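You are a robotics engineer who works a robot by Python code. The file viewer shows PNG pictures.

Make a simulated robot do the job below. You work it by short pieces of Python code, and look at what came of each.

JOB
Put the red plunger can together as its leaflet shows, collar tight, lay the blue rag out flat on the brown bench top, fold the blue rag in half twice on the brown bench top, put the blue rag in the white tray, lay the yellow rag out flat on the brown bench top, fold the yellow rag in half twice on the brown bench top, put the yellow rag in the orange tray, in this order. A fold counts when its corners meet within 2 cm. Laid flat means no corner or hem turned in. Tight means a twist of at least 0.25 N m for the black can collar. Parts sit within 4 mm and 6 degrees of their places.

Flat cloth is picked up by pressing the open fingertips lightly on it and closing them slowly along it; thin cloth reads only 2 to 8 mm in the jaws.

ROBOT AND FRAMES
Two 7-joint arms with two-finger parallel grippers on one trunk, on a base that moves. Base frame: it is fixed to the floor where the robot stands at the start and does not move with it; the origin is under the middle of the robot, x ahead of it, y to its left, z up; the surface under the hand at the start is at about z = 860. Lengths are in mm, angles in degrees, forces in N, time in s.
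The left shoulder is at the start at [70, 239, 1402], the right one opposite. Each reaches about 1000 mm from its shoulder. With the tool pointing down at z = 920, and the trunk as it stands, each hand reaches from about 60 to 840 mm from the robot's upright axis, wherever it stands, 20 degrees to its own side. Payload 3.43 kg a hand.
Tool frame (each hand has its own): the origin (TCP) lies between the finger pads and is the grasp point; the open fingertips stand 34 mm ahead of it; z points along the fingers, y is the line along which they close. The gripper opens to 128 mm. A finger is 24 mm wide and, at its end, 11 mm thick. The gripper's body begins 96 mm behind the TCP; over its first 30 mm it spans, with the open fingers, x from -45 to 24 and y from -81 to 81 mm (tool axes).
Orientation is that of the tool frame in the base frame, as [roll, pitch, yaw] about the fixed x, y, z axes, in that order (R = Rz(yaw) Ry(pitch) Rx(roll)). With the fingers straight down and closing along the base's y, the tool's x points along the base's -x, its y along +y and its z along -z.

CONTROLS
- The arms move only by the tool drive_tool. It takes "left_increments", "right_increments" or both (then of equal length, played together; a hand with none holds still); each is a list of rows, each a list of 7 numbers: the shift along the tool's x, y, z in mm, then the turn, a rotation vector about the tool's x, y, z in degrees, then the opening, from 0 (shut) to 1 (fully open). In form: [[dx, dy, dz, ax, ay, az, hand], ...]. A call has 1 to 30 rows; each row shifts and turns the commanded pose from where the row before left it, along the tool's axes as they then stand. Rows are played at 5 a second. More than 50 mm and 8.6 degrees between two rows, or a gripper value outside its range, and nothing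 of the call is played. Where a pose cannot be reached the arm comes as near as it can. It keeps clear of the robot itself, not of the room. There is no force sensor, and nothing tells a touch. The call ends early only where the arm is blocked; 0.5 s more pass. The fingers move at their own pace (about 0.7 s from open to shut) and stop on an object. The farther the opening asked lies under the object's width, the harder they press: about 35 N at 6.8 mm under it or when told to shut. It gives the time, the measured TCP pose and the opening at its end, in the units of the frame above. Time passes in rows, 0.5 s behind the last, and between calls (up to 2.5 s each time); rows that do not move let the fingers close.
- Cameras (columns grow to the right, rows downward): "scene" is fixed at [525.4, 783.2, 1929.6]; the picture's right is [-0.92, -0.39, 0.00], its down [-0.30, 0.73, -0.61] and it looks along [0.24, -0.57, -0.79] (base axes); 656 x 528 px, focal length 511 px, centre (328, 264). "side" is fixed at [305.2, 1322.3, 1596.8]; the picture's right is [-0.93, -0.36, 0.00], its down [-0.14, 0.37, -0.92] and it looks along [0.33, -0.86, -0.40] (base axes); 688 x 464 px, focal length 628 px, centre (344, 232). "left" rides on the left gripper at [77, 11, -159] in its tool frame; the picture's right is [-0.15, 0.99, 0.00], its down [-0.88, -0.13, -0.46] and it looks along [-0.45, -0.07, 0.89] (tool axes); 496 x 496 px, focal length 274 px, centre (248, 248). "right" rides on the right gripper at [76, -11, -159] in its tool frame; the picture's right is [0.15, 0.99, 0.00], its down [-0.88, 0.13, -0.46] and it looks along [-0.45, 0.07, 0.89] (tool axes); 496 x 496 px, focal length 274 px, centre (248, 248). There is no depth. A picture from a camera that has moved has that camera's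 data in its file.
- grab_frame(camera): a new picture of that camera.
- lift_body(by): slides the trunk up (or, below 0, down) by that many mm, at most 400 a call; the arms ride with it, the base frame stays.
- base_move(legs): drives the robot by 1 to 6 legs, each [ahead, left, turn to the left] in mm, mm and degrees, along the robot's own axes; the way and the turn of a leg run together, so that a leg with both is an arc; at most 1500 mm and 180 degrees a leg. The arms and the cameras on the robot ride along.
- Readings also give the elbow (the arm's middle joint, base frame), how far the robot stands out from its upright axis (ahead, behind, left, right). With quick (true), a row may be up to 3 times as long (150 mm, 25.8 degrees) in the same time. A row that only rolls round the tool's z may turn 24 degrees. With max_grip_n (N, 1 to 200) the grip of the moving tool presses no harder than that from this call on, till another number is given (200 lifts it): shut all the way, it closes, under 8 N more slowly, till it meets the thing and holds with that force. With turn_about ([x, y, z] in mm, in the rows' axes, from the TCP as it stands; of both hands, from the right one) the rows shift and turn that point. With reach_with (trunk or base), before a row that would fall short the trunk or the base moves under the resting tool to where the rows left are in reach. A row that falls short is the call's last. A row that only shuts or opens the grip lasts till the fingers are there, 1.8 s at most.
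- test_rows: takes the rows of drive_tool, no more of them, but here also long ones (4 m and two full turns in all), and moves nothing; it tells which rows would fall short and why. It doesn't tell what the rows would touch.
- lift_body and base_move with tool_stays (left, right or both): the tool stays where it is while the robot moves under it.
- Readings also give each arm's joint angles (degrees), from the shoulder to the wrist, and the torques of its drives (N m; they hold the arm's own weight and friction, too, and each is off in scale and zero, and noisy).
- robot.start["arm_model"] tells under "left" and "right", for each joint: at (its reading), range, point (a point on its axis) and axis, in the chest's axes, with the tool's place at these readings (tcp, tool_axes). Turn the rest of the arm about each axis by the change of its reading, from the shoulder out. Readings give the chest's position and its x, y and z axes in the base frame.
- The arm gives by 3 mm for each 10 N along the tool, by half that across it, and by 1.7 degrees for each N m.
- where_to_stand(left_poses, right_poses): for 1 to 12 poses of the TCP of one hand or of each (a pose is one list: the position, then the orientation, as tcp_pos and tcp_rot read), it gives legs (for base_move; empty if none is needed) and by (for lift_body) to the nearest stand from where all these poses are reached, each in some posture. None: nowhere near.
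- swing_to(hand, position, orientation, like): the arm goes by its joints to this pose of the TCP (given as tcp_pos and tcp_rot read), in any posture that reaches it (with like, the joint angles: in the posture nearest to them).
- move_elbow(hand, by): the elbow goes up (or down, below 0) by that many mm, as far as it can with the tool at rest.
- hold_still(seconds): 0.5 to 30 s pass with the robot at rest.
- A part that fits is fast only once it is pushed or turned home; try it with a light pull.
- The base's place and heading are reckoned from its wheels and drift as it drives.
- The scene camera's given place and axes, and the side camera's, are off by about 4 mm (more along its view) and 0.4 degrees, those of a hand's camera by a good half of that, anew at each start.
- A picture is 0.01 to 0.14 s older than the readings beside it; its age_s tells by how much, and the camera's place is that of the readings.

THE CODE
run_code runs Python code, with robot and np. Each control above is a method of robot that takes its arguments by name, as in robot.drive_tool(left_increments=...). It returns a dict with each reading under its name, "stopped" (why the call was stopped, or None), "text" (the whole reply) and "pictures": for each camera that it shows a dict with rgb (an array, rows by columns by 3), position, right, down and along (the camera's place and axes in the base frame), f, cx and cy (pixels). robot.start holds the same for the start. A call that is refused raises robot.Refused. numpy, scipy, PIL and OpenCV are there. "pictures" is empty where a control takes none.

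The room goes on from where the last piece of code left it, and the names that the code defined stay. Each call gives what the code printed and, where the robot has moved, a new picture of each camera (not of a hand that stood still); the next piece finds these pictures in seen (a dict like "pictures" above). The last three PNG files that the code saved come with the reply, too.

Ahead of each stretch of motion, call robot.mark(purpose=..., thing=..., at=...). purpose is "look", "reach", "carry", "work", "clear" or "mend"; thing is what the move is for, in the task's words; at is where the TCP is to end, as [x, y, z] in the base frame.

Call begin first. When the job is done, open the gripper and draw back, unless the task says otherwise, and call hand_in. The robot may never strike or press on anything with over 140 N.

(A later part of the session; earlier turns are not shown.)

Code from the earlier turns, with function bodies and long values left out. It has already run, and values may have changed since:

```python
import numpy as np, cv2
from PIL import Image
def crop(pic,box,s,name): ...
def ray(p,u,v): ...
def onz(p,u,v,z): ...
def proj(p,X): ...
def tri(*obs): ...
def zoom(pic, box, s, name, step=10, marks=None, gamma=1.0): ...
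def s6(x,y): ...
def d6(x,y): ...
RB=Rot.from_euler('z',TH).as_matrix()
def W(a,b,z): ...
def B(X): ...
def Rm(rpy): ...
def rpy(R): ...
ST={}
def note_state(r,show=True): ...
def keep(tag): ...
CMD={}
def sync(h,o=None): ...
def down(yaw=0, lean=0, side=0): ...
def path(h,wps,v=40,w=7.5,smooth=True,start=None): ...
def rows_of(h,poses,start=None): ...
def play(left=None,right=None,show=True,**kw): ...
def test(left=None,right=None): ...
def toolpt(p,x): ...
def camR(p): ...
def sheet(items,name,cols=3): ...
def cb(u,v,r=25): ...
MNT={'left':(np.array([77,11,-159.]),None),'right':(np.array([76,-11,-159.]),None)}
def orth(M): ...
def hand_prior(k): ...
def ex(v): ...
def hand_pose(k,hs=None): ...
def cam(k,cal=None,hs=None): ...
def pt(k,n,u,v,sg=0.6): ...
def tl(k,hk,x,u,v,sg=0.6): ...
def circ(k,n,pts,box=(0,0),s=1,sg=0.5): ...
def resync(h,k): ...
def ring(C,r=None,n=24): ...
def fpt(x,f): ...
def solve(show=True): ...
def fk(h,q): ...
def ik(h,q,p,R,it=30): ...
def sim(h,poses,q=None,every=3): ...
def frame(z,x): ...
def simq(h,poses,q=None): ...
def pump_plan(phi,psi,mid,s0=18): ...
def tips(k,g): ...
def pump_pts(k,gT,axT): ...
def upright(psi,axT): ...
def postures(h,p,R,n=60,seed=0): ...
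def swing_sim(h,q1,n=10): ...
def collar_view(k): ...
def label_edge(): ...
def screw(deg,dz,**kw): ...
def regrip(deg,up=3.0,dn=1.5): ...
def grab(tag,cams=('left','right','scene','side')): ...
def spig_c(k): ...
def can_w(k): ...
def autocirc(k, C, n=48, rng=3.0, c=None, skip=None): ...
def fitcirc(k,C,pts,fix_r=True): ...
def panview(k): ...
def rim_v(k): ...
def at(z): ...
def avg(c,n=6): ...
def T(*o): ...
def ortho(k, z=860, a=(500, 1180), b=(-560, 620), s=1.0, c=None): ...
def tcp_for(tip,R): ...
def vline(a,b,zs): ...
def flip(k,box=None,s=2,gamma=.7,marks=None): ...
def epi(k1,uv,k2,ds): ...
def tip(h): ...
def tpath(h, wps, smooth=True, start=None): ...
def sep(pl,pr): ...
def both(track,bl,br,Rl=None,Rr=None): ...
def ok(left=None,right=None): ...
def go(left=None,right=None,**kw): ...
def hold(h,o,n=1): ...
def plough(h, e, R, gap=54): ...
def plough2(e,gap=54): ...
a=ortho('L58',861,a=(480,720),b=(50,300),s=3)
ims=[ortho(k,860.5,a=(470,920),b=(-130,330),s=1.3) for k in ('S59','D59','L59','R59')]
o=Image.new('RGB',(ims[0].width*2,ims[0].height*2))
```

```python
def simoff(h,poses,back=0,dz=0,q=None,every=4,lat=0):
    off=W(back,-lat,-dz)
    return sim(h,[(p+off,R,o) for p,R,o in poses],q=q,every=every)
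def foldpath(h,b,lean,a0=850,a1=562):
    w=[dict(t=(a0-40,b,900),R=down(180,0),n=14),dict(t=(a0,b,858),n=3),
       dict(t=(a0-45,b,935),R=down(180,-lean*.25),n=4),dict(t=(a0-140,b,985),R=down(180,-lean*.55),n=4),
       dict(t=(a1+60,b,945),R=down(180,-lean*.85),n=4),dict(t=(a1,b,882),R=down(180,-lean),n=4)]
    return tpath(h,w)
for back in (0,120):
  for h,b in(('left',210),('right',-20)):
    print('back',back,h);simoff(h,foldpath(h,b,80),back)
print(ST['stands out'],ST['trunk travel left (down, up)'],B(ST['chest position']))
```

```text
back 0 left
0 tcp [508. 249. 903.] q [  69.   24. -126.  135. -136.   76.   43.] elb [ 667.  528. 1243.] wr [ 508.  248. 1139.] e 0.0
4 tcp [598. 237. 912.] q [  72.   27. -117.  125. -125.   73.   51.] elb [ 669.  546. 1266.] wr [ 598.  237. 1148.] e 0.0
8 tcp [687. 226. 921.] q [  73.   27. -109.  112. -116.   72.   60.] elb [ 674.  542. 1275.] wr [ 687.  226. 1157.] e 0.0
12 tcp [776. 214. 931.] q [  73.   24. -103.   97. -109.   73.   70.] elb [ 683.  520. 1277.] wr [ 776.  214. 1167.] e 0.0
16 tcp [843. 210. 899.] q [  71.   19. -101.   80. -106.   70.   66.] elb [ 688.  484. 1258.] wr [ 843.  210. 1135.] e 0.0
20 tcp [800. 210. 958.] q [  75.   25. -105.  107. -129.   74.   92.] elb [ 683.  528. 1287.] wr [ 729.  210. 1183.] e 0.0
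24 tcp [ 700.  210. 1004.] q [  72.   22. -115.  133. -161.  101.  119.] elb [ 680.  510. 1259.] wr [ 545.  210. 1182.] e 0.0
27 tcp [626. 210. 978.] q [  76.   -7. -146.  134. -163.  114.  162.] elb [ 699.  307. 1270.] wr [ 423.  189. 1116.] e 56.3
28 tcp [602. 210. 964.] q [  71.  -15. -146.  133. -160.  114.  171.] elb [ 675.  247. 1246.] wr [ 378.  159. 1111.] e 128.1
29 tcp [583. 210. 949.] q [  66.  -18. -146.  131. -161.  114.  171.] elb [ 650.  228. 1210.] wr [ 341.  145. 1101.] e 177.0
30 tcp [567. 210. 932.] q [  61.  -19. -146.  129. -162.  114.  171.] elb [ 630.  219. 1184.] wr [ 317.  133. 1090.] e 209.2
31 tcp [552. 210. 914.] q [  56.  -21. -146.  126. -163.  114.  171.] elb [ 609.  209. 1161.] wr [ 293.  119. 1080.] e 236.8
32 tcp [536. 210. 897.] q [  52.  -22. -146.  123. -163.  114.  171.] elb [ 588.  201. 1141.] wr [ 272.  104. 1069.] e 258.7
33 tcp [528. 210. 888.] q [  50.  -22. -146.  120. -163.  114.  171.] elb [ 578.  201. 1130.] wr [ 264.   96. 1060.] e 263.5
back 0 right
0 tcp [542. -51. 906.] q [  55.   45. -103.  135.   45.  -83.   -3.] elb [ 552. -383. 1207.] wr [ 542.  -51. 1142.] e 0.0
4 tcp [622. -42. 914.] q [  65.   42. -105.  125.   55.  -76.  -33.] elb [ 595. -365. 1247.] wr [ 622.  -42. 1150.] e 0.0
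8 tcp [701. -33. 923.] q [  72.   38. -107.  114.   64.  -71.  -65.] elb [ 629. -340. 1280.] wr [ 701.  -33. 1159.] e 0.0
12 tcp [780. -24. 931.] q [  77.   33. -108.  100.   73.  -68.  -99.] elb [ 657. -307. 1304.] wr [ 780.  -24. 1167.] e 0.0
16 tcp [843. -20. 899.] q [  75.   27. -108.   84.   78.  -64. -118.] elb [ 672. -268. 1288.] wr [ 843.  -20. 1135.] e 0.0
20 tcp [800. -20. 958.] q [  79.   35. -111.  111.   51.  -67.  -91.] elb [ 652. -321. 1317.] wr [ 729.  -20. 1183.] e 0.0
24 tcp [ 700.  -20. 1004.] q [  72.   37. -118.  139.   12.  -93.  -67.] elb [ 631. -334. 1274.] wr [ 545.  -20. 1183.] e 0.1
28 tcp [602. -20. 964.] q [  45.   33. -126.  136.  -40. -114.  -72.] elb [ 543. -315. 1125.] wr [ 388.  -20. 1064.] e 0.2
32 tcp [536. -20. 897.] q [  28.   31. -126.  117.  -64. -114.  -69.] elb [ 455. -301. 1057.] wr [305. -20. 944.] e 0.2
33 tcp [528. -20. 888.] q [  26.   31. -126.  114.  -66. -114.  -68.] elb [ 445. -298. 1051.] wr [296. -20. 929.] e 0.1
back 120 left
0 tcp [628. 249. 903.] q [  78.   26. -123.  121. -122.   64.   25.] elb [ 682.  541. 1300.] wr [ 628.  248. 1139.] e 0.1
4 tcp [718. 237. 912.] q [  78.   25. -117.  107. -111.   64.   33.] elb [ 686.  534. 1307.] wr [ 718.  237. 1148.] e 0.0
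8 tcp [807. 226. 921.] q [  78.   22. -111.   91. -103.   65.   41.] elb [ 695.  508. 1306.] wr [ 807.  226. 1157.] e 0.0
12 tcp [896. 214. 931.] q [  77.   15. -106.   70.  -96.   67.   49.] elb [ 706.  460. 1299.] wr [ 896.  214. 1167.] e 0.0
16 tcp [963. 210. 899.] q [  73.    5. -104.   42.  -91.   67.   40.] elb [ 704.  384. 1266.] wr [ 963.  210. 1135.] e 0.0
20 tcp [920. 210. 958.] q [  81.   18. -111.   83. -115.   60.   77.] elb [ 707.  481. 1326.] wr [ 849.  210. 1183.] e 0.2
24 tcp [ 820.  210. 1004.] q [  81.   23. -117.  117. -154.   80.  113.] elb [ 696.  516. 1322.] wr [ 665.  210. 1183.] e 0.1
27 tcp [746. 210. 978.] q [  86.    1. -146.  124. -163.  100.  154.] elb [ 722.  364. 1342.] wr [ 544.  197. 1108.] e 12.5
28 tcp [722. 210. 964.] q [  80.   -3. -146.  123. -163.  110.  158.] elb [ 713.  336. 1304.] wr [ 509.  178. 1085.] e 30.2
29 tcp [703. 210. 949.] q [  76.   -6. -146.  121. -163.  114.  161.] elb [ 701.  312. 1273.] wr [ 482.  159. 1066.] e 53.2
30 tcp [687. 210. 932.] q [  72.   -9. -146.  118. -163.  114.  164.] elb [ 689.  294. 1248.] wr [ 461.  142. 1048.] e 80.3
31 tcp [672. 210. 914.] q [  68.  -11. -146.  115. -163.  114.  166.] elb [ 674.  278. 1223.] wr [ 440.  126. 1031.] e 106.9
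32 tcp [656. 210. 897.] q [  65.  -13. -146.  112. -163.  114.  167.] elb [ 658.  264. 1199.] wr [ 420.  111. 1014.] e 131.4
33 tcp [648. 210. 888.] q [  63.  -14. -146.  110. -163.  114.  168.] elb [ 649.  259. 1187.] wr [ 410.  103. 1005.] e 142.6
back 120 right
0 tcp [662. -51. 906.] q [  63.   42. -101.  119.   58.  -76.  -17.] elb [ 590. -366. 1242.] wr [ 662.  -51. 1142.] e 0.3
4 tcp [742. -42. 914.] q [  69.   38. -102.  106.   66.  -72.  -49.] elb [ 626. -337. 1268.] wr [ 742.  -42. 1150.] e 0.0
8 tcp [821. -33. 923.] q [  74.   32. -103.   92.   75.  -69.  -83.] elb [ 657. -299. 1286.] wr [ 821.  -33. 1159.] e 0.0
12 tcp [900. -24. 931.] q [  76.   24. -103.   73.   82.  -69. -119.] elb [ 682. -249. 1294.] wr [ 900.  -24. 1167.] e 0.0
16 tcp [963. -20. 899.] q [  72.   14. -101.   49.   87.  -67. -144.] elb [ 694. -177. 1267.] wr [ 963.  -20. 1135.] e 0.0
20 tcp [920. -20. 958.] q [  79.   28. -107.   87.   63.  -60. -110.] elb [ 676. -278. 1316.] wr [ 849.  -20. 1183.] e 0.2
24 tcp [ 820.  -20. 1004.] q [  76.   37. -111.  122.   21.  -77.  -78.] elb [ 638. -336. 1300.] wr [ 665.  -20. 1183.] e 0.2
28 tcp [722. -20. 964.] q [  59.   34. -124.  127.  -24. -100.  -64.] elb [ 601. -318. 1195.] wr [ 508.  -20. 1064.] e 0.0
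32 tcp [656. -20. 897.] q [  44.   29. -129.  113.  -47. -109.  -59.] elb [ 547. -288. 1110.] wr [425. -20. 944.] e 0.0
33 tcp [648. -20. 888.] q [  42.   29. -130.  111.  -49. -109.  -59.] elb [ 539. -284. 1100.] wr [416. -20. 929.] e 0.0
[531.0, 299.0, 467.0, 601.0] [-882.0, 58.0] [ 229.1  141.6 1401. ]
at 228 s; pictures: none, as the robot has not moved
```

```python
def margins(h,poses,q,back=0,dz=0,lat=0):
    off=W(back,-lat,-dz)
    q,_=ik(h,q,poses[0][0]+off,poses[0][1],it=200)
    Q,e,m=simq(h,[(p+off,R,o) for p,R,o in poses],q)
    return Q,e,m
ql=[71,25,-105,85,75,-68,-114];qr=[75,27,-108,84,78,-64,-118]
for back in (0,60,120):
  for dz in (0,-100,-200):
    for h,b,q in(('left',210,ql),('right',-20,qr)):
        Q,e,m=margins(h,foldpath(h,b,78)[14:],q,back,dz)
        print(back,dz,h,'e %.1f'%e,m,Q[-1].round(),B(fk(h,Q[-1])[2][3]-W(back,0,-dz)).round())
```

```text
0 0 left e 226.6 [94.  1.  1.  8. 88.  1. 59.] [  34.    8. -141.  117.  -19. -114.  -42.] [ 513.  418. 1032.]
0 0 right e 0.3 [91. 50. 16.  2. 86.  1. 54.] [  27.   31. -127.  116.  -64. -114.  -68.] [ 449. -299. 1054.]
0 -100 left e 205.3 [75.  1.  1.  1. 83.  1. 62.] [  64.  -22. -146.  129.   60. -114.   31.] [ 634.  200. 1105.]
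0 -100 right e 84.7 [81. 37.  1.  1. 81.  1. 56.] [  25.   36. -120.  134.  -72. -113.  -86.] [ 431. -330.  965.]
0 -200 left e 259.5 [61.  1.  1.  1. 73.  1. 63.] [  69.  -22. -146.  141.   91. -114.   53.] [ 650.  200. 1035.]
0 -200 right e 256.3 [60.  1.  1.  1. 74.  1. 56.] [  64.  -22. -146.  143.   90. -114.   63.] [ 636.   76. 1009.]
60 0 left e 0.2 [92. 36. 19. 13. 84.  1. 47.] [  32.   20. -123.  110.  -53. -114.  -70.] [ 442.  498. 1043.]
60 0 right e 0.3 [90. 45. 14.  8. 80.  1. 42.] [  37.   29. -131.  115.  -54. -114.  -62.] [ 450. -286. 1080.]
60 -100 left e 167.1 [78.  1.  1.  2. 80.  1. 51.] [  72.  -22. -146.  130.   42. -114.   16.] [ 598.  200. 1154.]
60 -100 right e 37.5 [80. 49. 20.  1. 77.  1. 46.] [  36.   35. -123.  133.  -60. -114.  -80.] [ 435. -324.  995.]
60 -200 left e 167.6 [62.  1.  1.  1. 75.  1. 53.] [  83.  -22. -146.  143.   63. -114.   33.] [ 620.  200. 1126.]
60 -200 right e 194.0 [67.  1.  1.  1. 72.  1. 47.] [  81.  -22. -146.  143.   57. -114.   41.] [ 617.   76. 1117.]
120 0 left e 0.3 [91. 28. 16. 20. 79.  1. 32.] [  43.   17. -128.  108.  -41. -114.  -61.] [ 445.  479. 1081.]
120 0 right e 0.3 [88. 37. 16. 15. 75.  5. 28.] [  44.   28. -131.  112.  -46. -110.  -58.] [ 430. -281. 1108.]
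120 -100 left e 75.6 [83. 16.  1.  8. 78.  1. 39.] [  40.   23. -115.  125.  -49. -114.  -82.] [427. 520. 982.]
120 -100 right e 0.2 [80. 42. 18.  3. 74.  1. 34.] [  48.   33. -127.  130.  -48. -114.  -71.] [ 439. -311. 1037.]
120 -200 left e 109.7 [65.  1.  1.  1. 74.  1. 41.] [  91.  -22. -146.  141.   43. -114.   15.] [ 566.  200. 1181.]
120 -200 right e 67.2 [71. 45. 24.  1. 71.  1. 36.] [  45.   37. -114.  143.  -50. -114.  -90.] [ 419. -336.  939.]
at 228 s; pictures: none, as the robot has not moved
```

```python
for lean in (55,62,68):
    for h,b,q in(('left',200,ql),('right',-30,qr)):
        Q,e,m=margins(h,foldpath(h,b,lean)[14:],q,0,0)
        print(lean,h,'e %.1f'%e,m,Q[-1].round(),B(fk(h,Q[-1])[2][3]).round())
def swing2(h,q0,q1,n=12):
    for t in np.linspace(0,1,n+1):
        p,R,pts,_=fk(h,q0+(q1-q0)*t);print('tip',B(p+34*R[:,2]).round(),'cam',B(p+R@MNT[h][0]).round(),'wr',B(pts[5]).round(),'elb',B(pts[3]).round())
p1=tpath('left',[dict(t=(560,250,940),n=3)])
q0=simq('left',p1)[0][-1]
q1,e=ik('left',[70,32,-102,92,73,-72,-105],W(795,243,930+34),down(187),it=100);print(q0.round(),q1.round(),e)
swing2('left',q0,q1)
```

```text
55 left e 79.5 [93. 15.  1.  6. 88.  1. 59.] [  28.   22. -114.  127.  -37. -114.  -80.] [ 477.  510. 1034.]
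55 right e 12.3 [90. 51. 13.  1. 86.  1. 53.] [  41.   32. -133.  133.  -35. -114.  -63.] [ 525. -306. 1103.]
62 left e 109.6 [92. 11.  1.  7. 88.  1. 59.] [  26.   21. -116.  123.  -46. -114.  -79.] [ 465.  507. 1027.]
62 right e 7.2 [90. 51. 16.  1. 86.  1. 53.] [  36.   33. -131.  129.  -45. -114.  -66.] [ 496. -310. 1086.]
68 left e 189.0 [93.  1.  1.  8. 88.  1. 59.] [  58.  -22. -146.  124.   24. -114.   -2.] [ 611.  200. 1170.]
68 right e 1.8 [90. 51. 15.  1. 86.  1. 53.] [  33.   33. -130.  124.  -53. -114.  -67.] [ 477. -310. 1075.]
[  81.   26. -122.  137. -123.   73.   35.] [  75.   27. -100.   98.   74.  -76.  -99.] 0.11887308562464867
tip [560. 250. 940.] cam [ 557.  173. 1133.] wr [ 560.  250. 1210.] elb [ 687.  541. 1326.]
tip [500. 215. 949.] cam [ 552.  158. 1142.] wr [ 578.  243. 1206.] elb [ 687.  541. 1322.]
tip [463. 163. 980.] cam [ 562.  142. 1162.] wr [ 597.  237. 1203.] elb [ 686.  542. 1320.]
tip [ 459.  100. 1024.] cam [ 588.  128. 1185.] wr [ 616.  232. 1200.] elb [ 685.  542. 1317.]
tip [ 494.   38. 1069.] cam [ 628.  120. 1206.] wr [ 636.  228. 1198.] elb [ 684.  542. 1314.]
tip [ 562.  -10. 1103.] cam [ 676.  121. 1219.] wr [ 656.  226. 1197.] elb [ 684.  543. 1311.]
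tip [ 652.  -32. 1116.] cam [ 724.  130. 1223.] wr [ 676.  224. 1196.] elb [ 683.  543. 1308.]
tip [ 746.  -25. 1106.] cam [ 769.  147. 1220.] wr [ 696.  224. 1196.] elb [ 682.  544. 1305.]
tip [ 824.   10. 1073.] cam [ 808.  167. 1209.] wr [ 716.  225. 1196.] elb [ 681.  544. 1302.]
tip [ 872.   67. 1027.] cam [ 838.  188. 1193.] wr [ 736.  228. 1197.] elb [ 680.  545. 1300.]
tip [880. 132. 979.] cam [ 860.  209. 1172.] wr [ 756.  231. 1198.] elb [ 679.  545. 1297.]
tip [851. 194. 943.] cam [ 872.  227. 1147.] wr [ 776.  236. 1199.] elb [ 678.  546. 1294.]
tip [795. 243. 930.] cam [ 872.  241. 1123.] wr [ 795.  243. 1200.] elb [ 677.  546. 1292.]
at 228 s; pictures: none, as the robot has not moved
```

```python
def fold_arc(h,t0,t1,y0,y1,side,H=105,n=16,z0=860,z1=882,start=None,lean0=0,lean1=0):
    t0=np.array(t0,float);t1=np.array(t1,float);w=[]
    for i in range(1,n+1):
        f=i/n;g=(1-np.cos(np.pi*f))/2*.6+.4*f
        z=z0+(z1-z0)*g+H*max(np.sin(np.pi*g),0)**.8
        r=np.clip((f-.05)/.9,0,1)
        w.append(dict(t=(*(t0+(t1-t0)*g),z),R=down(y0+(y1-y0)*r,lean0+(lean1-lean0)*r,side*np.clip((f-.3)/.7,0,1)),n=1))
    return tpath(h,w,smooth=False,start=start)
for a1 in (585,610):
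  for side in (25,35,45):
    for h,b,y0,y1 in(('left',225,135,45),('right',-35,45,135)):
        ap=tpath(h,[dict(t=(800,b,920),R=down(y0),n=10),dict(t=(a1+258,b,858),n=4)])
        f=fold_arc(h,(a1+258,b),(a1,b),y0,y1,side,start=ap[-1])
        Q,e,m=simq(h,ap+f);print(a1,side,h,'e %.1f'%e,m,Q[-1].round(),B(fk(h,Q[-1])[2][3]).round(),(f[-1][1][:,2]@RB).round(2))
```

```text
585 25 left e 0.3 [ 82.  42.  14.   6.   1.  40. 131.] [  50.   41. -105.  137. -163.   73.  -29.] [ 555.  637. 1174.] [ 0.3  -0.3  -0.91]
585 25 right e 0.1 [102.  53.  38.   4.  95.  29. 137.] [  53.   56. -109.  138.   17.  -61.  -35.] [ 497. -437. 1231.] [ 0.3   0.3  -0.91]
585 35 left e 9.1 [49. 42. 17.  4.  1. 33. 72.] [ -17.   20.  -25.  137. -163.   78. -100.] [ 206.  514. 1004.] [ 0.41 -0.41 -0.82]
585 35 right e 0.1 [102.  53.  37.   2.  95.  29. 142.] [  48.   60. -110.  137.   -1.  -51.  -29.] [ 461. -457. 1232.] [ 0.41  0.41 -0.82]
585 45 left e 39.6 [39. 27. 17.  2.  1. 29. 54.] [ -27.   12.  -13.  135. -155.   65. -118.] [ 133.  462. 1013.] [ 0.5  -0.5  -0.71]
585 45 right e 5.7 [102.  53.  36.   1.  95.  29. 150.] [  41.   63. -109.  134.  -21.  -42.  -18.] [ 428. -470. 1228.] [ 0.5   0.5  -0.71]
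610 25 left e 0.2 [ 82.  40.  16.   9.   1.  40. 131.] [  67.   36. -123.  134. -163.   65.  -15.] [ 625.  608. 1244.] [ 0.3  -0.3  -0.91]
610 25 right e 0.2 [101.  51.  41.   7.  94.  30. 134.] [  54.   55. -106.  135.   21.  -59.  -38.] [ 504. -435. 1234.] [ 0.3   0.3  -0.91]
610 35 left e 0.8 [63. 40. 18.  7.  1. 40. 93.] [  -3.   34.  -42.  135. -163.   72.  -79.] [ 306.  602. 1034.] [ 0.41 -0.41 -0.82]
610 35 right e 0.2 [101.  51.  39.   5.  94.  30. 139.] [  49.   60. -107.  135.    4.  -49.  -32.] [ 468. -455. 1234.] [ 0.41  0.41 -0.82]
610 45 left e 22.2 [46. 39. 19.  5.  1. 32. 69.] [ -20.   23.  -23.  133. -158.   61. -103.] [ 193.  538. 1016.] [ 0.5  -0.5  -0.71]
610 45 right e 0.3 [101.  51.  39.   3.  94.  30. 147.] [  42.   63. -106.  132.  -16.  -40.  -21.] [ 434. -467. 1229.] [ 0.5   0.5  -0.71]
at 228 s; pictures: none, as the robot has not moved
```

```python
p1=tpath('left',[dict(t=(520,255,920),n=2),dict(t=(600,270,955),n=3)])
q0=simq('left',p1)[0][-1]
q1,e=ik('left',[70,32,-102,92,73,-72,30],W(780,262,935+34),down(315),it=100);print(q0.round(),q1.round(),e)
swing2('left',q0,q1)
for a1 in (585,605):
  for side in (35,42):
    for h,b,y0,y1,sg,q in(('left',225,315,225,-1,q1),('right',-35,45,135,1,qr)):
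        st=(W(780,b,970),down(y0),.3)
        if h=='right': q=ik(h,[70,35,-100,100,75,-75,30],*st[:2],it=100)[0]
        ap=tpath(h,[dict(t=(a1+258,b,858),n=4)],start=st)
        f=fold_arc(h,(a1+258,b),(a1,b),y0,y1,sg*side,start=ap[-1])
        Q,e,m=simq(h,ap+f,q);print(a1,side,h,'e %.1f'%e,m,Q[-1].round(),B(fk(h,Q[-1])[2][3]).round(),(f[-1][1][:,2]@RB).round(2))
```

```text
[  86.   30. -122.  134. -117.   69.   26.] [  75.   31. -101.  102.   73.  -75.   31.] 0.0015553469444380596
tip [600. 270. 955.] cam [ 597.  193. 1148.] wr [ 600.  270. 1225.] elb [ 679.  570. 1359.]
tip [543. 225. 965.] cam [ 606.  178. 1157.] wr [ 614.  265. 1222.] elb [ 679.  570. 1354.]
tip [509. 167. 996.] cam [ 626.  164. 1169.] wr [ 629.  261. 1219.] elb [ 678.  570. 1349.]
tip [ 509.  105. 1040.] cam [ 656.  156. 1178.] wr [ 644.  257. 1217.] elb [ 678.  569. 1344.]
tip [ 545.   49. 1083.] cam [ 693.  156. 1182.] wr [ 659.  255. 1215.] elb [ 677.  569. 1338.]
tip [ 610.   10. 1115.] cam [ 731.  166. 1177.] wr [ 675.  253. 1213.] elb [ 676.  569. 1333.]
tip [ 691.   -5. 1127.] cam [ 764.  186. 1166.] wr [ 690.  251. 1212.] elb [ 676.  568. 1328.]
tip [ 774.    8. 1115.] cam [ 786.  212. 1148.] wr [ 705.  251. 1210.] elb [ 675.  568. 1323.]
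tip [ 839.   45. 1082.] cam [ 795.  242. 1130.] wr [ 720.  251. 1209.] elb [ 674.  568. 1318.]
tip [ 875.   99. 1036.] cam [ 790.  271. 1115.] wr [ 736.  253. 1208.] elb [ 673.  568. 1313.]
tip [875. 160. 987.] cam [ 774.  295. 1108.] wr [ 750.  255. 1207.] elb [ 672.  568. 1308.]
tip [840. 216. 950.] cam [ 753.  313. 1112.] wr [ 765.  258. 1206.] elb [ 670.  568. 1304.]
tip [780. 262. 935.] cam [ 734.  324. 1128.] wr [ 780.  262. 1205.] elb [ 669.  568. 1299.]
585 35 left e 0.2 [ 89.  43.  16.   4.  89.  35. 140.] [  64.   38. -131.  137.   -6.  -66.   -4.] [ 606.  621. 1227.] [ 0.41 -0.41 -0.82]
585 35 right e 0.2 [ 91.  52.  22.   2.  90.  38. 148.] [  59.   57. -124.  137.   -6.  -51.  -19.] [ 500. -446. 1254.] [ 0.41  0.41 -0.82]
585 42 left e 0.3 [ 89.  43.  13.   3.  89.  33. 140.] [  61.   40. -134.  136.  -19.  -65.   -0.] [ 588.  635. 1216.] [ 0.47 -0.47 -0.74]
585 42 right e 2.2 [ 91.  52.  22.   1.  90.  37. 148.] [  54.   60. -124.  135.  -20.  -47.  -12.] [ 474. -458. 1247.] [ 0.47  0.47 -0.74]
605 35 left e 0.1 [ 89.  42.  18.   6.  88.  37. 141.] [  64.   39. -129.  135.   -3.  -63.   -7.] [ 604.  628. 1233.] [ 0.41 -0.41 -0.82]
605 35 right e 0.3 [ 90.  51.  25.   4.  88.  39. 148.] [  60.   57. -122.  135.   -2.  -49.  -21.] [ 503. -446. 1257.] [ 0.41  0.41 -0.82]
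605 42 left e 0.3 [ 89.  42.  16.   5.  88.  36. 141.] [  61.   41. -131.  134.  -16.  -61.   -2.] [ 585.  642. 1221.] [ 0.47 -0.47 -0.74]
605 42 right e 0.3 [ 90.  51.  24.   3.  88.  39. 148.] [  55.   60. -121.  133.  -16.  -44.  -14.] [ 477. -457. 1249.] [ 0.47  0.47 -0.74]
at 228 s; pictures: none, as the robot has not moved
```

```python
robot.mark(purpose='reach',thing='far corners of the blue rag',at=[float(x) for x in W(790,262,969)])
pl=tpath('left',[dict(t=(515,255,920),n=2),dict(t=(600,272,955),n=5,o=.34)])
pr=tpath('right',[dict(t=(560,-70,915),n=2,R=down(88)),dict(t=(760,-150,940),R=down(52),n=6,o=.34)])
go(pl,pr)
q1,e=ik('left',[75,31,-101,102,73,-75,38],W(785,262,935+34),down(322),it=100)
r=note_state(robot.swing_to(hand='left',position=[float(x) for x in W(785,262,969)],orientation=[float(x) for x in rpy(down(322))],like=[float(x) for x in q1]))
CMD['left']=[W(785,262,969),down(322),.34]
grab(60)
```

```text
t 230.7 stopped None
  left [635.9, 170.3, 987.6] bench [599.1 272.9 987.6] [179.9, 0.0, -93.6] gap 43.2 q [85.1, 31.0, -120.8, 135.0, -117.9, 70.3, 26.3] elb [ 678.  575. 1351.]
  right [725.9, -273.7, 973.7] bench [ 761.1 -150.1  973.7] [179.9, -0.1, -137.4] gap 44.1 q [65.0, 51.8, -86.2, 109.4, 69.9, -80.2, 6.4] elb [ 555. -414. 1278.]
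  err left [-0.9  0.9 -1.4] [-0.01  0.1  -0.1 ] tq [14.16, 1.9, 9.92, 3.82, 0.02, -0.2, -0.16]
  err right [ 1.1 -0.1 -0.3] [-0.02  0.14  0.1 ] tq [21.64, 6.89, 8.93, 2.03, -0.21, 0.15, -0.02]
t 236.5 stopped None
  left [816.9, 128.6, 967.7] bench [784.5 261.7 967.7] [-179.8, -0.1, 132.7] gap 43.2 q [74.4, 30.7, -98.8, 102.5, 72.8, -76.8, 37.4] elb [ 665.  569. 1294.]
  right [726.2, -273.5, 973.8] bench [ 761.4 -149.9  973.8] [180.0, 0.0, -137.3] gap 44.1 q [65.7, 51.8, -87.1, 109.5, 70.1, -79.8, 6.6] elb [ 555. -414. 1282.]
at 236 s; pictures: scene, right, left, side
```

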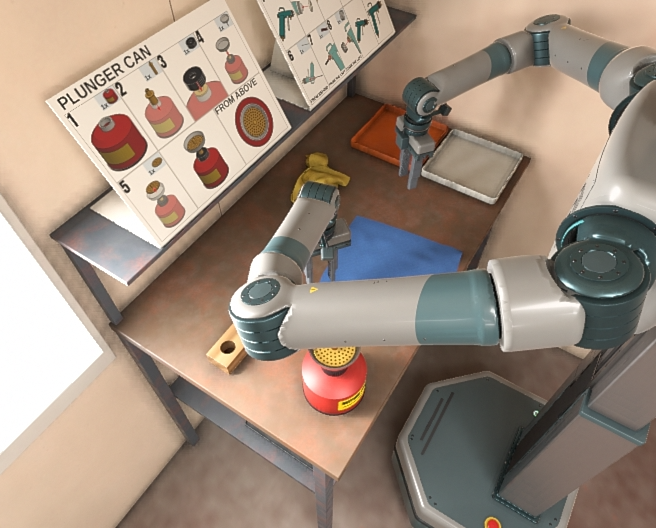

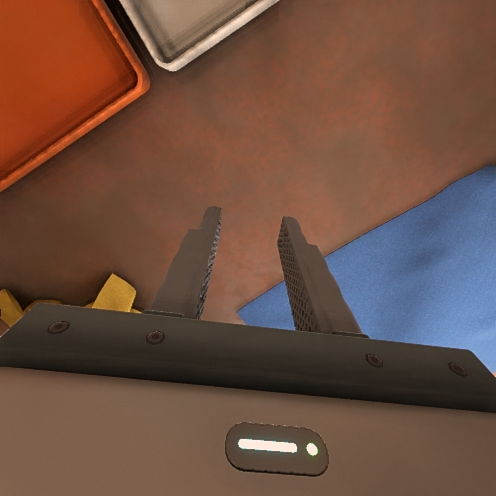

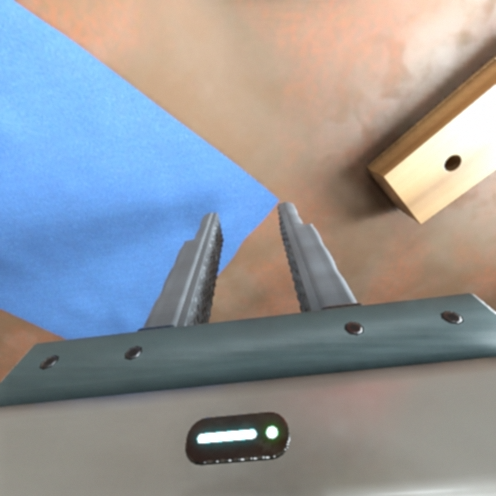

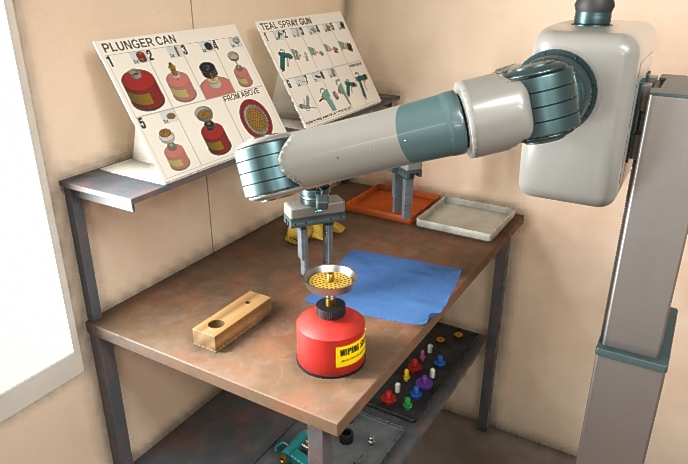

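```python
sheet([('L60',(250,170,310,230),8),('R60',(215,285,275,345),8),('D60',(370,270,470,340),5)],'z.png',cols=3)
print(B(onz(cam('L60'),279.5,199,860)),B(onz(cam('R60'),237,311.5,860)))
```

```text
[809.5 279.5 860. ] [847.6 -29.3 860. ]
at 236 s; pictures: z.png
```

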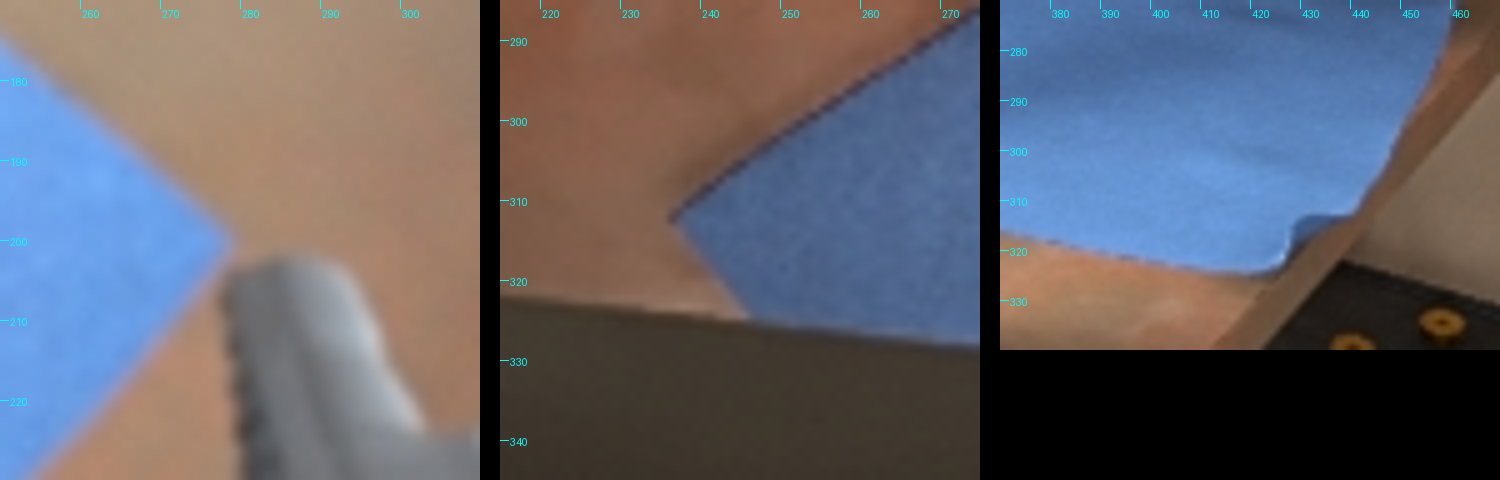

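```python
def dirv(deg): return np.array([np.cos(np.radians(deg)),np.sin(np.radians(deg))])
cl=np.array([809.5,279.5])-18.5*dirv(52);cr=np.array([848,-30.5])-18.5*dirv(-38)
robot.mark(purpose='reach',thing='far corners of the blue rag',at=[float(x) for x in W(*cl,892)])
go(tpath('left',[dict(t=(*cl,872),n=5),dict(t=(*cl,858),n=3)]),tpath('right',[dict(t=(*cr,874),n=5),dict(t=(*cr,858),n=3)]))
cl2=cl+[58,-7];cr2=cr+[43,-10]
print(np.linalg.norm(cl-cr),np.linalg.norm(cl2-cr2))
robot.mark(purpose='work',thing='blue rag, slide it fully onto the bench',at=[float(x) for x in W(*cl2,892)])
go(tpath('left',[dict(t=(*cl2,858),R=down(319),n=5)]),tpath('right',[dict(t=(*cr2,858),R=down(49),n=5)]))
grab(61)
```

```text
t 238.5 stopped None
  left [830.3, 128.4, 895.8] bench [797.7 263.7 895.8] [-179.7, 0.0, 132.6] gap 43.0 q [68.2, 28.2, -100.0, 93.1, 68.8, -71.4, 32.6] elb [ 662.  552. 1249.]
  right [819.1, -156.5, 896.4] bench [833.7 -19.2 896.4] [179.9, 0.0, -137.3] gap 43.9 q [62.7, 29.6, -88.9, 86.8, 66.5, -76.5, 7.2] elb [ 638. -282. 1224.]
  err left [-0.4 -1.2  3.8] [-0.24  0.18  0.1 ] tq [14.59, 2.34, 10.07, 2.23, 0.07, 0.03, -0.18]
  err right [ 0.3 -0.1  4.4] [0.06 0.08 0.2 ] tq [22.55, 2.21, 6.36, 2.16, -0.02, 0.53, 0.03]
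286.2186541566329 287.749829225438
t 240.2 stopped None
  left [886.4, 112.9, 894.8] bench [855.6 257.6 894.8] [-179.4, 0.1, 129.3] gap 43.2 q [69.6, 23.6, -99.0, 80.4, 73.9, -70.1, 20.2] elb [ 677.  522. 1253.]
  right [859.8, -172.1, 895.7] bench [876.4 -27.8 895.7] [179.5, -0.1, -140.4] gap 44.1 q [63.5, 26.8, -87.0, 76.9, 69.1, -76.1, 2.6] elb [ 650. -262. 1223.]
  err left [-0.5 -0.3  2.8] [-0.52  0.32 -0.2 ] tq [16.08, 2.86, 9.49, 0.82, -0.48, 0.03, -0.1]
  err right [-0.   1.3  3.7] [0.25 0.44 0.1 ] tq [25.05, 3.23, 6.1, 1.33, -0.52, 0.42, 0.09]
at 240 s; pictures: scene, right, left, side
```

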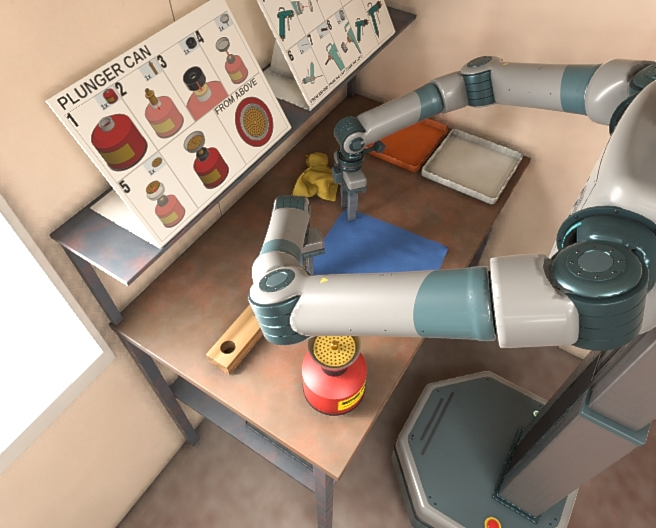

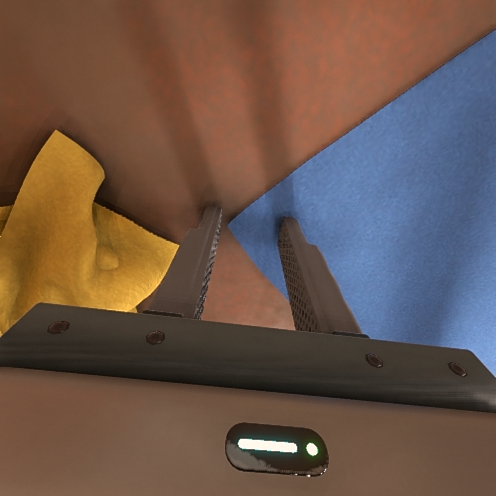

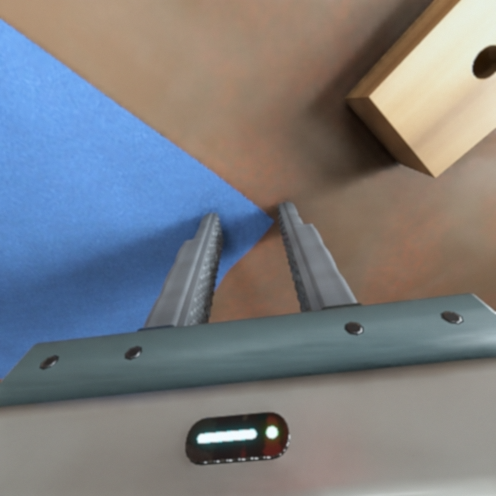

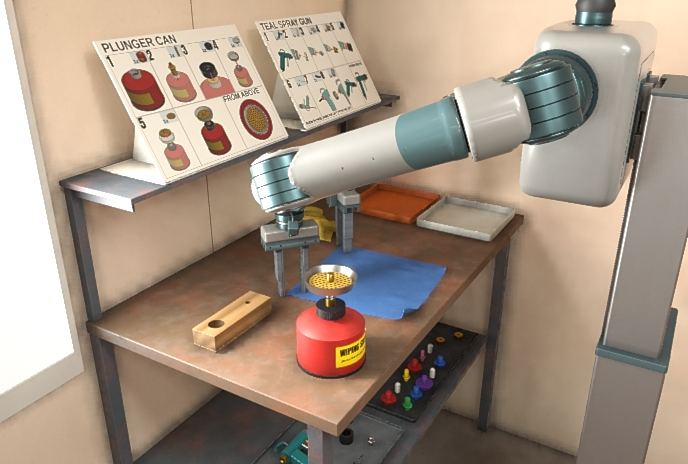

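```python
robot.mark(purpose='clear',thing='blue rag, laid flat',at=[float(x) for x in W(*cl2,964)])
go(tpath('left',[dict(t=(*cl2,930),n=3)]),tpath('right',[dict(t=(*cr2,930),n=3)]))
note_state(robot.hold_still(seconds=1.5),False)
grab(62)
sheet([('D62',(280,235,460,335),6)],'z.png',cols=1)
ims=[ortho(k,860.5,a=(500,950),b=(-130,330),s=1.3) for k in ('S62','D62','L62','R62')]
o=Image.new('RGB',(ims[0].width*2,ims[0].height*2))
for i,im in enumerate(ims): o.paste(im,((i%2)*im.width,(i//2)*im.height))
o.save('ortho.png')
```

```text
t 241.7 stopped None
  left [886.6, 112.5, 963.2] bench [855.9 257.3 963.2] [-179.9, 0.0, 129.5] gap 43.0 q [74.7, 25.9, -97.5, 87.3, 76.3, -75.3, 23.3] elb [ 684.  536. 1292.]
  right [859.4, -173.1, 963.5] bench [876.2 -28.9 963.5] [179.9, -0.3, -140.5] gap 44.2 q [68.5, 29.5, -86.2, 84.2, 71.9, -81.4, 6.1] elb [ 652. -282. 1265.]
  err left [-0.2 -0.6 -0.8] [-0.08  0.07  0.  ] tq [18.96, 2.12, 13.01, 2.04, 0.11, -0.13, -0.18]
  err right [-0.2  0.2 -0.5] [-0.16  0.27 -0.  ] tq [28.07, 2.8, 9.07, 2.48, -0.01, 0.15, -0.06]
at 243 s; pictures: scene, right, left, side, z.png, ortho.png
```

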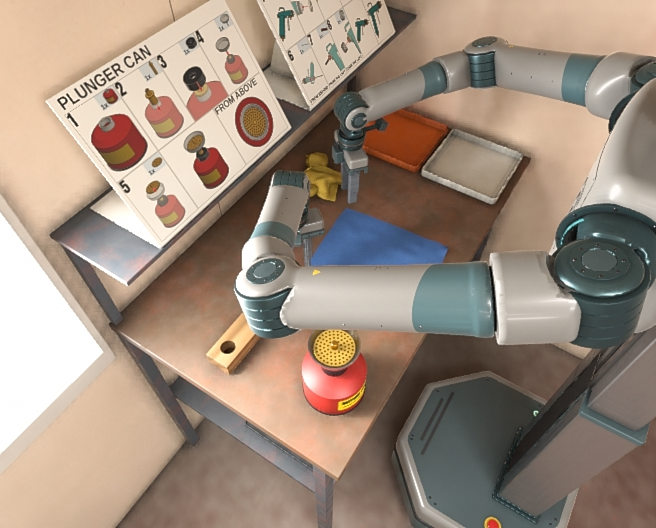

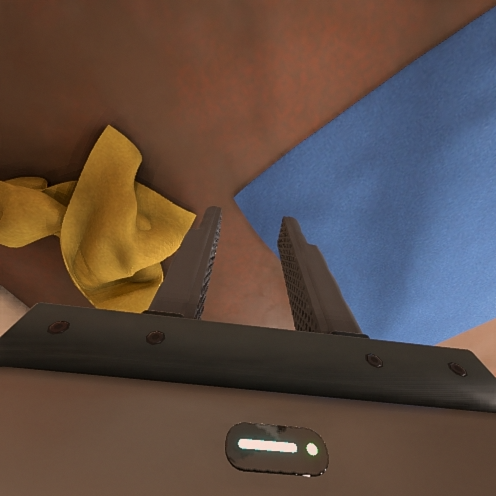

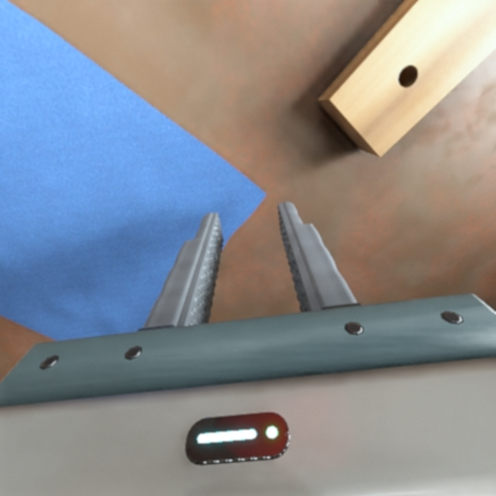

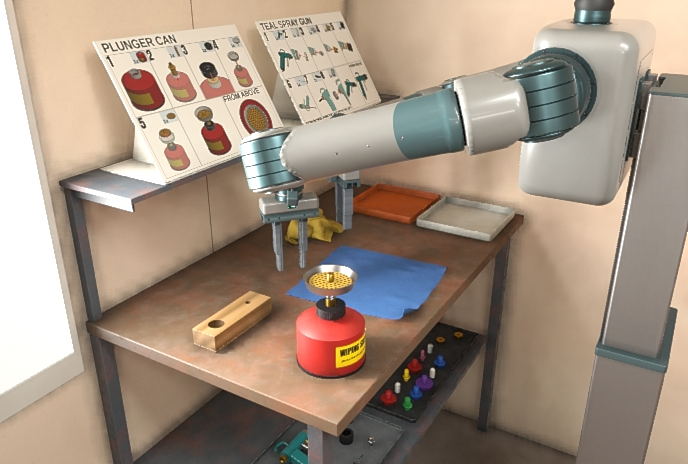

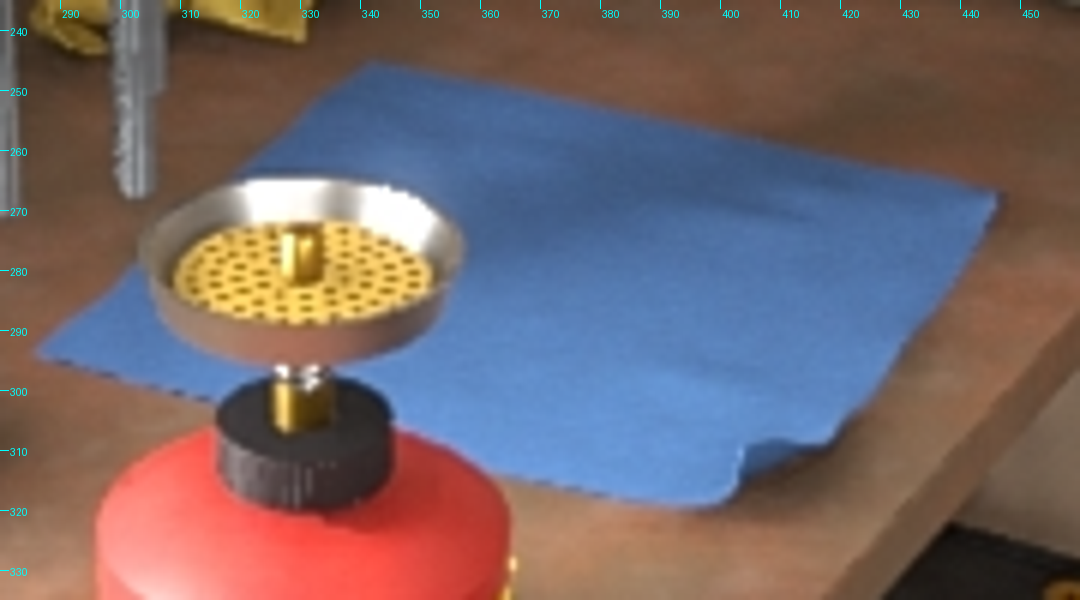

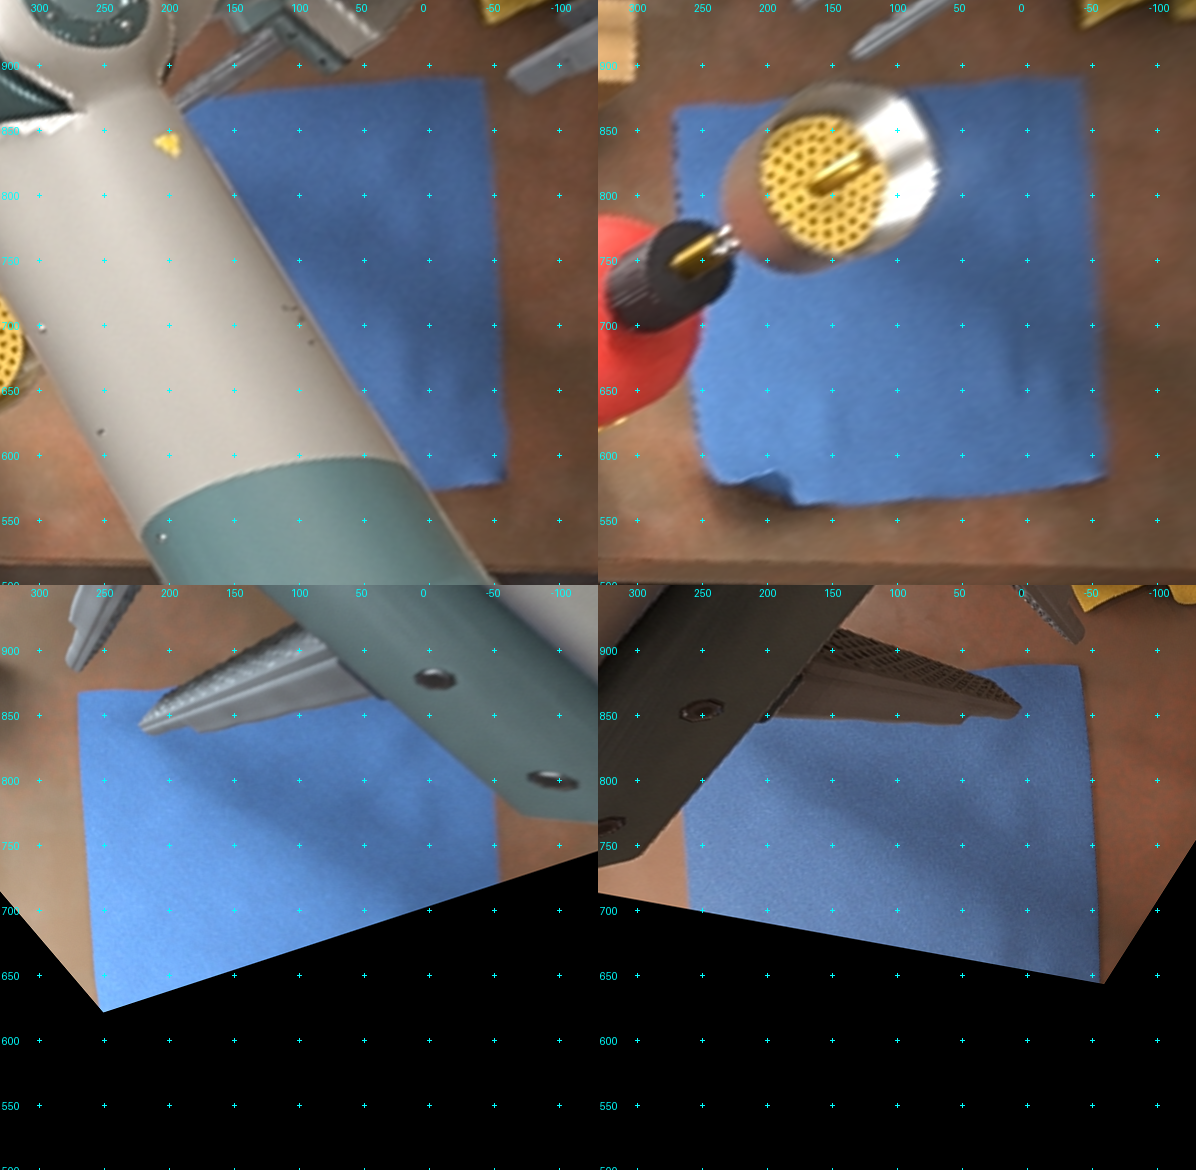

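```python
robot.mark(purpose='mend',thing='curled near-left corner of the blue rag',at=[float(x) for x in W(603,208,934)])
go(tpath('left',[dict(t=(603,208,900),R=down(350),n=7)]))
grab(63)
sheet([('L63',(160,80,340,260),4),('D63',(380,285,440,335),12),('S63',(370,285,440,345),10)],'z.png',cols=3)
```

```text
t 245.3 stopped None
  left [628.4, 105.0, 933.5] bench [602.5 207.3 933.5] [-179.8, 0.1, 160.4] gap 43.0 q [61.6, 26.7, -100.5, 125.5, 55.5, -86.7, 92.4] elb [ 642.  542. 1209.]
  right [859.7, -173.0, 963.6] bench [876.5 -28.7 963.6] [179.9, -0.3, -140.5] gap 44.2 q [68.7, 29.4, -86.1, 84.1, 72.1, -81.6, 6.0] elb [ 657. -280. 1259.]
  err left [-0.5 -0.7 -0.5] [-0.21 -0.06 -0.1 ] tq [13.45, 1.98, 10.82, 5.44, 0.09, -0.05, -0.14]
at 245 s; pictures: scene, left, side
```

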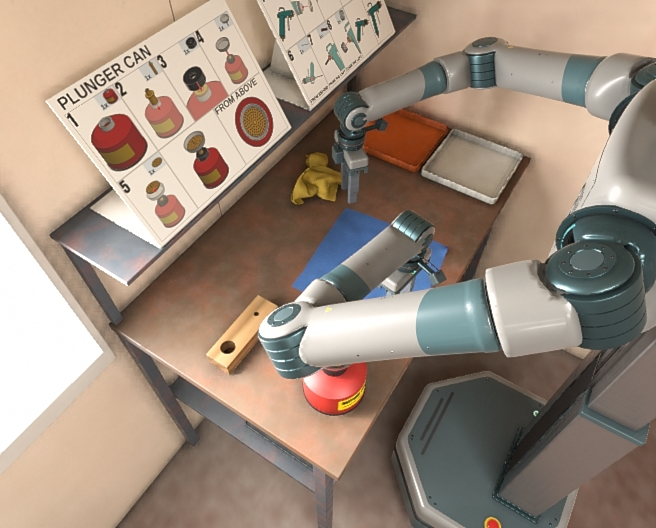

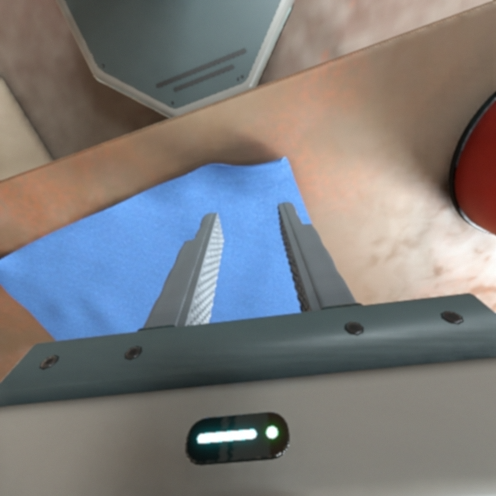

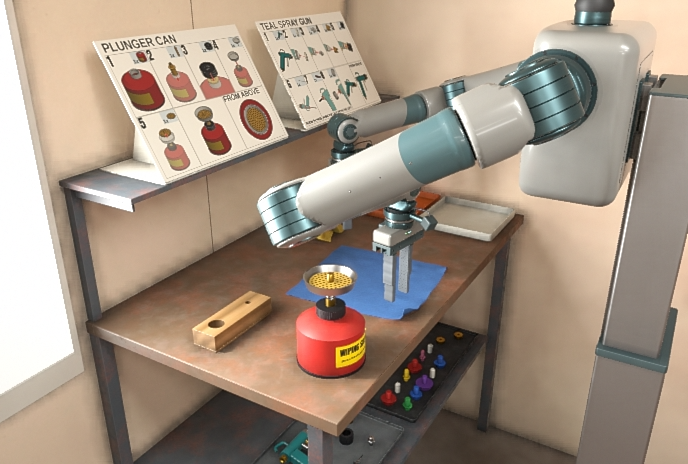

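```python
sheet([('L63',(180,120,320,240),5),('D63',(380,285,440,335),12)],'z.png',cols=2)
print(B(onz(cam('L63'),286,155,860)))
for p in [(286,155),(268,162),(250,165),(230,164),(212,163),(190,171)]:
    print(p,[ (z,proj(cam('D63'),onz(cam('L63'),*p,z)).round(1)) for z in (860,870,880)])
ortho('L63',860.5,a=(520,680),b=(100,300),s=4).save('ortho.png')
```

```text
[572.1 249.1 860. ]
(286, 155) [(860, array([400.5, 322.4])), (870, array([401.6, 318.6])), (880, array([402.6, 314.7]))]
(268, 162) [(860, array([403.2, 319.2])), (870, array([404.1, 315.5])), (880, array([405.1, 311.8]))]
(250, 165) [(860, array([406.9, 316.5])), (870, array([407.7, 313. ])), (880, array([408.5, 309.4]))]
(230, 164) [(860, array([412.1, 314.1])), (870, array([412.7, 310.7])), (880, array([413.3, 307.3]))]
(212, 163) [(860, array([416.7, 312.1])), (870, array([417.1, 308.8])), (880, array([417.5, 305.4]))]
(190, 171) [(860, array([420.1, 308.3])), (870, array([420.4, 305.1])), (880, array([420.6, 302. ]))]
at 245 s; pictures: z.png, ortho.png
```

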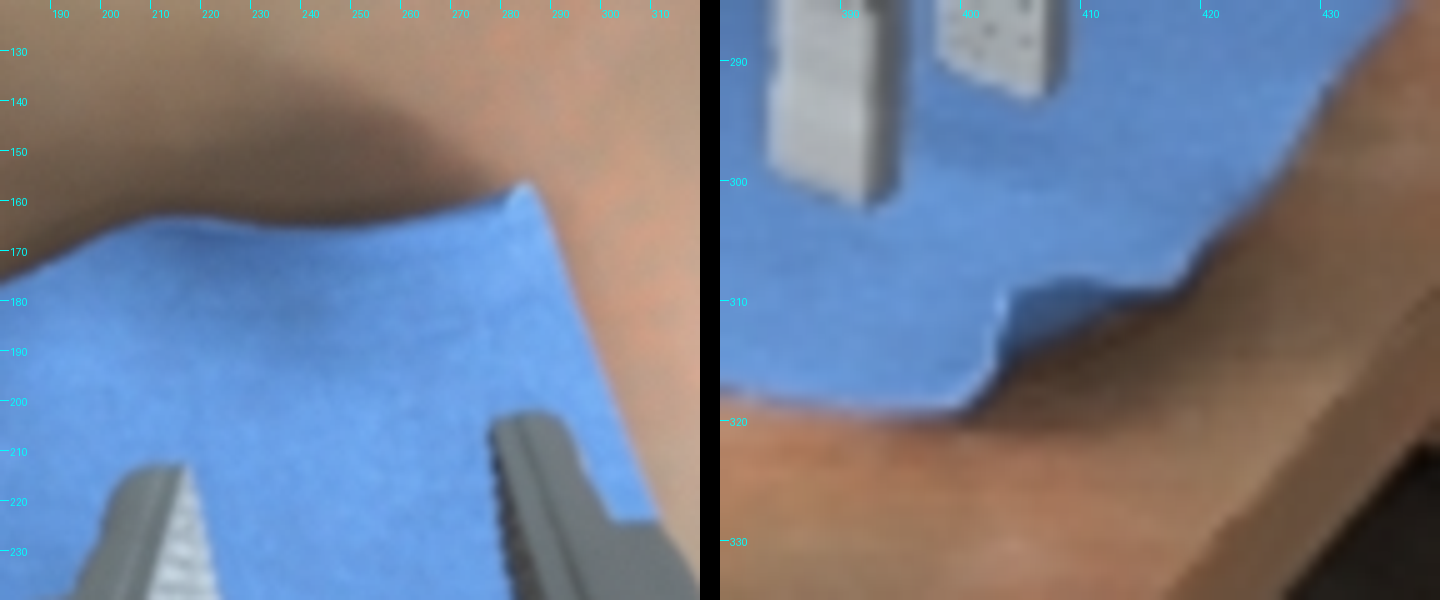

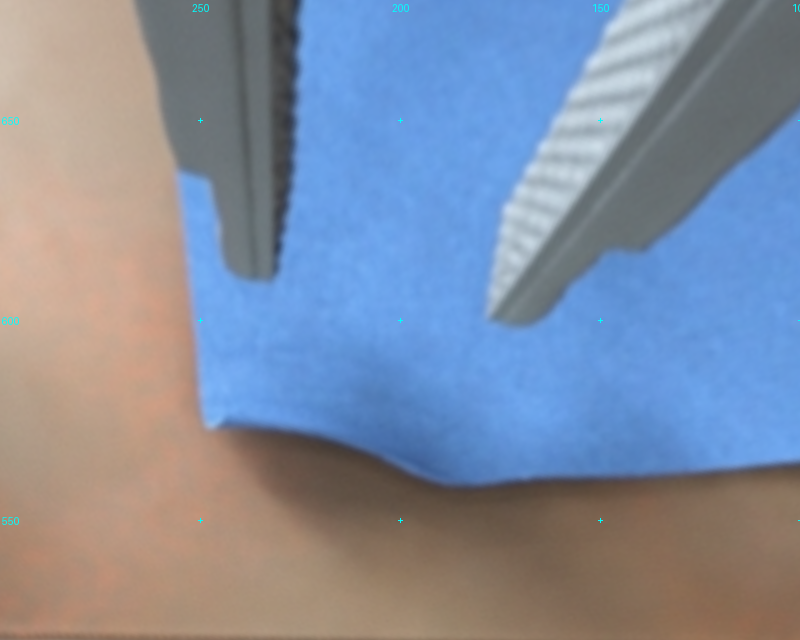

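```python
robot.mark(purpose='mend',thing='curled near-left corner of the blue rag',at=[float(x) for x in W(568,222,893)])
go(tpath('left',[dict(t=(603,216,868),o=.14,n=3),dict(t=(590,219,865),n=2),dict(t=(570,222,863),n=3),dict(t=(568,222,858),n=2),dict(t=(568,222,858),n=2),dict(t=(575,220,905),n=3)]))
grab(64)
sheet([('L64',(180,120,340,280),4),('D64',(380,285,440,335),12)],'z.png',cols=2)
```

```text
t 249.0 stopped None
  left [603.2, 122.2, 939.1] bench [574.8 220.1 939.1] [-179.7, -0.1, 160.5] gap 18.0 q [60.9, 27.9, -101.8, 130.5, 53.8, -88.3, 96.1] elb [ 637.  551. 1205.]
  right [859.6, -173.0, 963.7] bench [876.4 -28.8 963.7] [179.9, -0.3, -140.5] gap 44.2 q [68.7, 29.4, -86.1, 84.1, 72.1, -81.7, 6.1] elb [ 657. -280. 1259.]
  err left [-0.2  0.1  0.1] [-0.28  0.15  0.  ] tq [13.21, 3.4, 10.7, 5.77, 0.09, -0.15, -0.21]
at 249 s; pictures: scene, left, side, z.png
```

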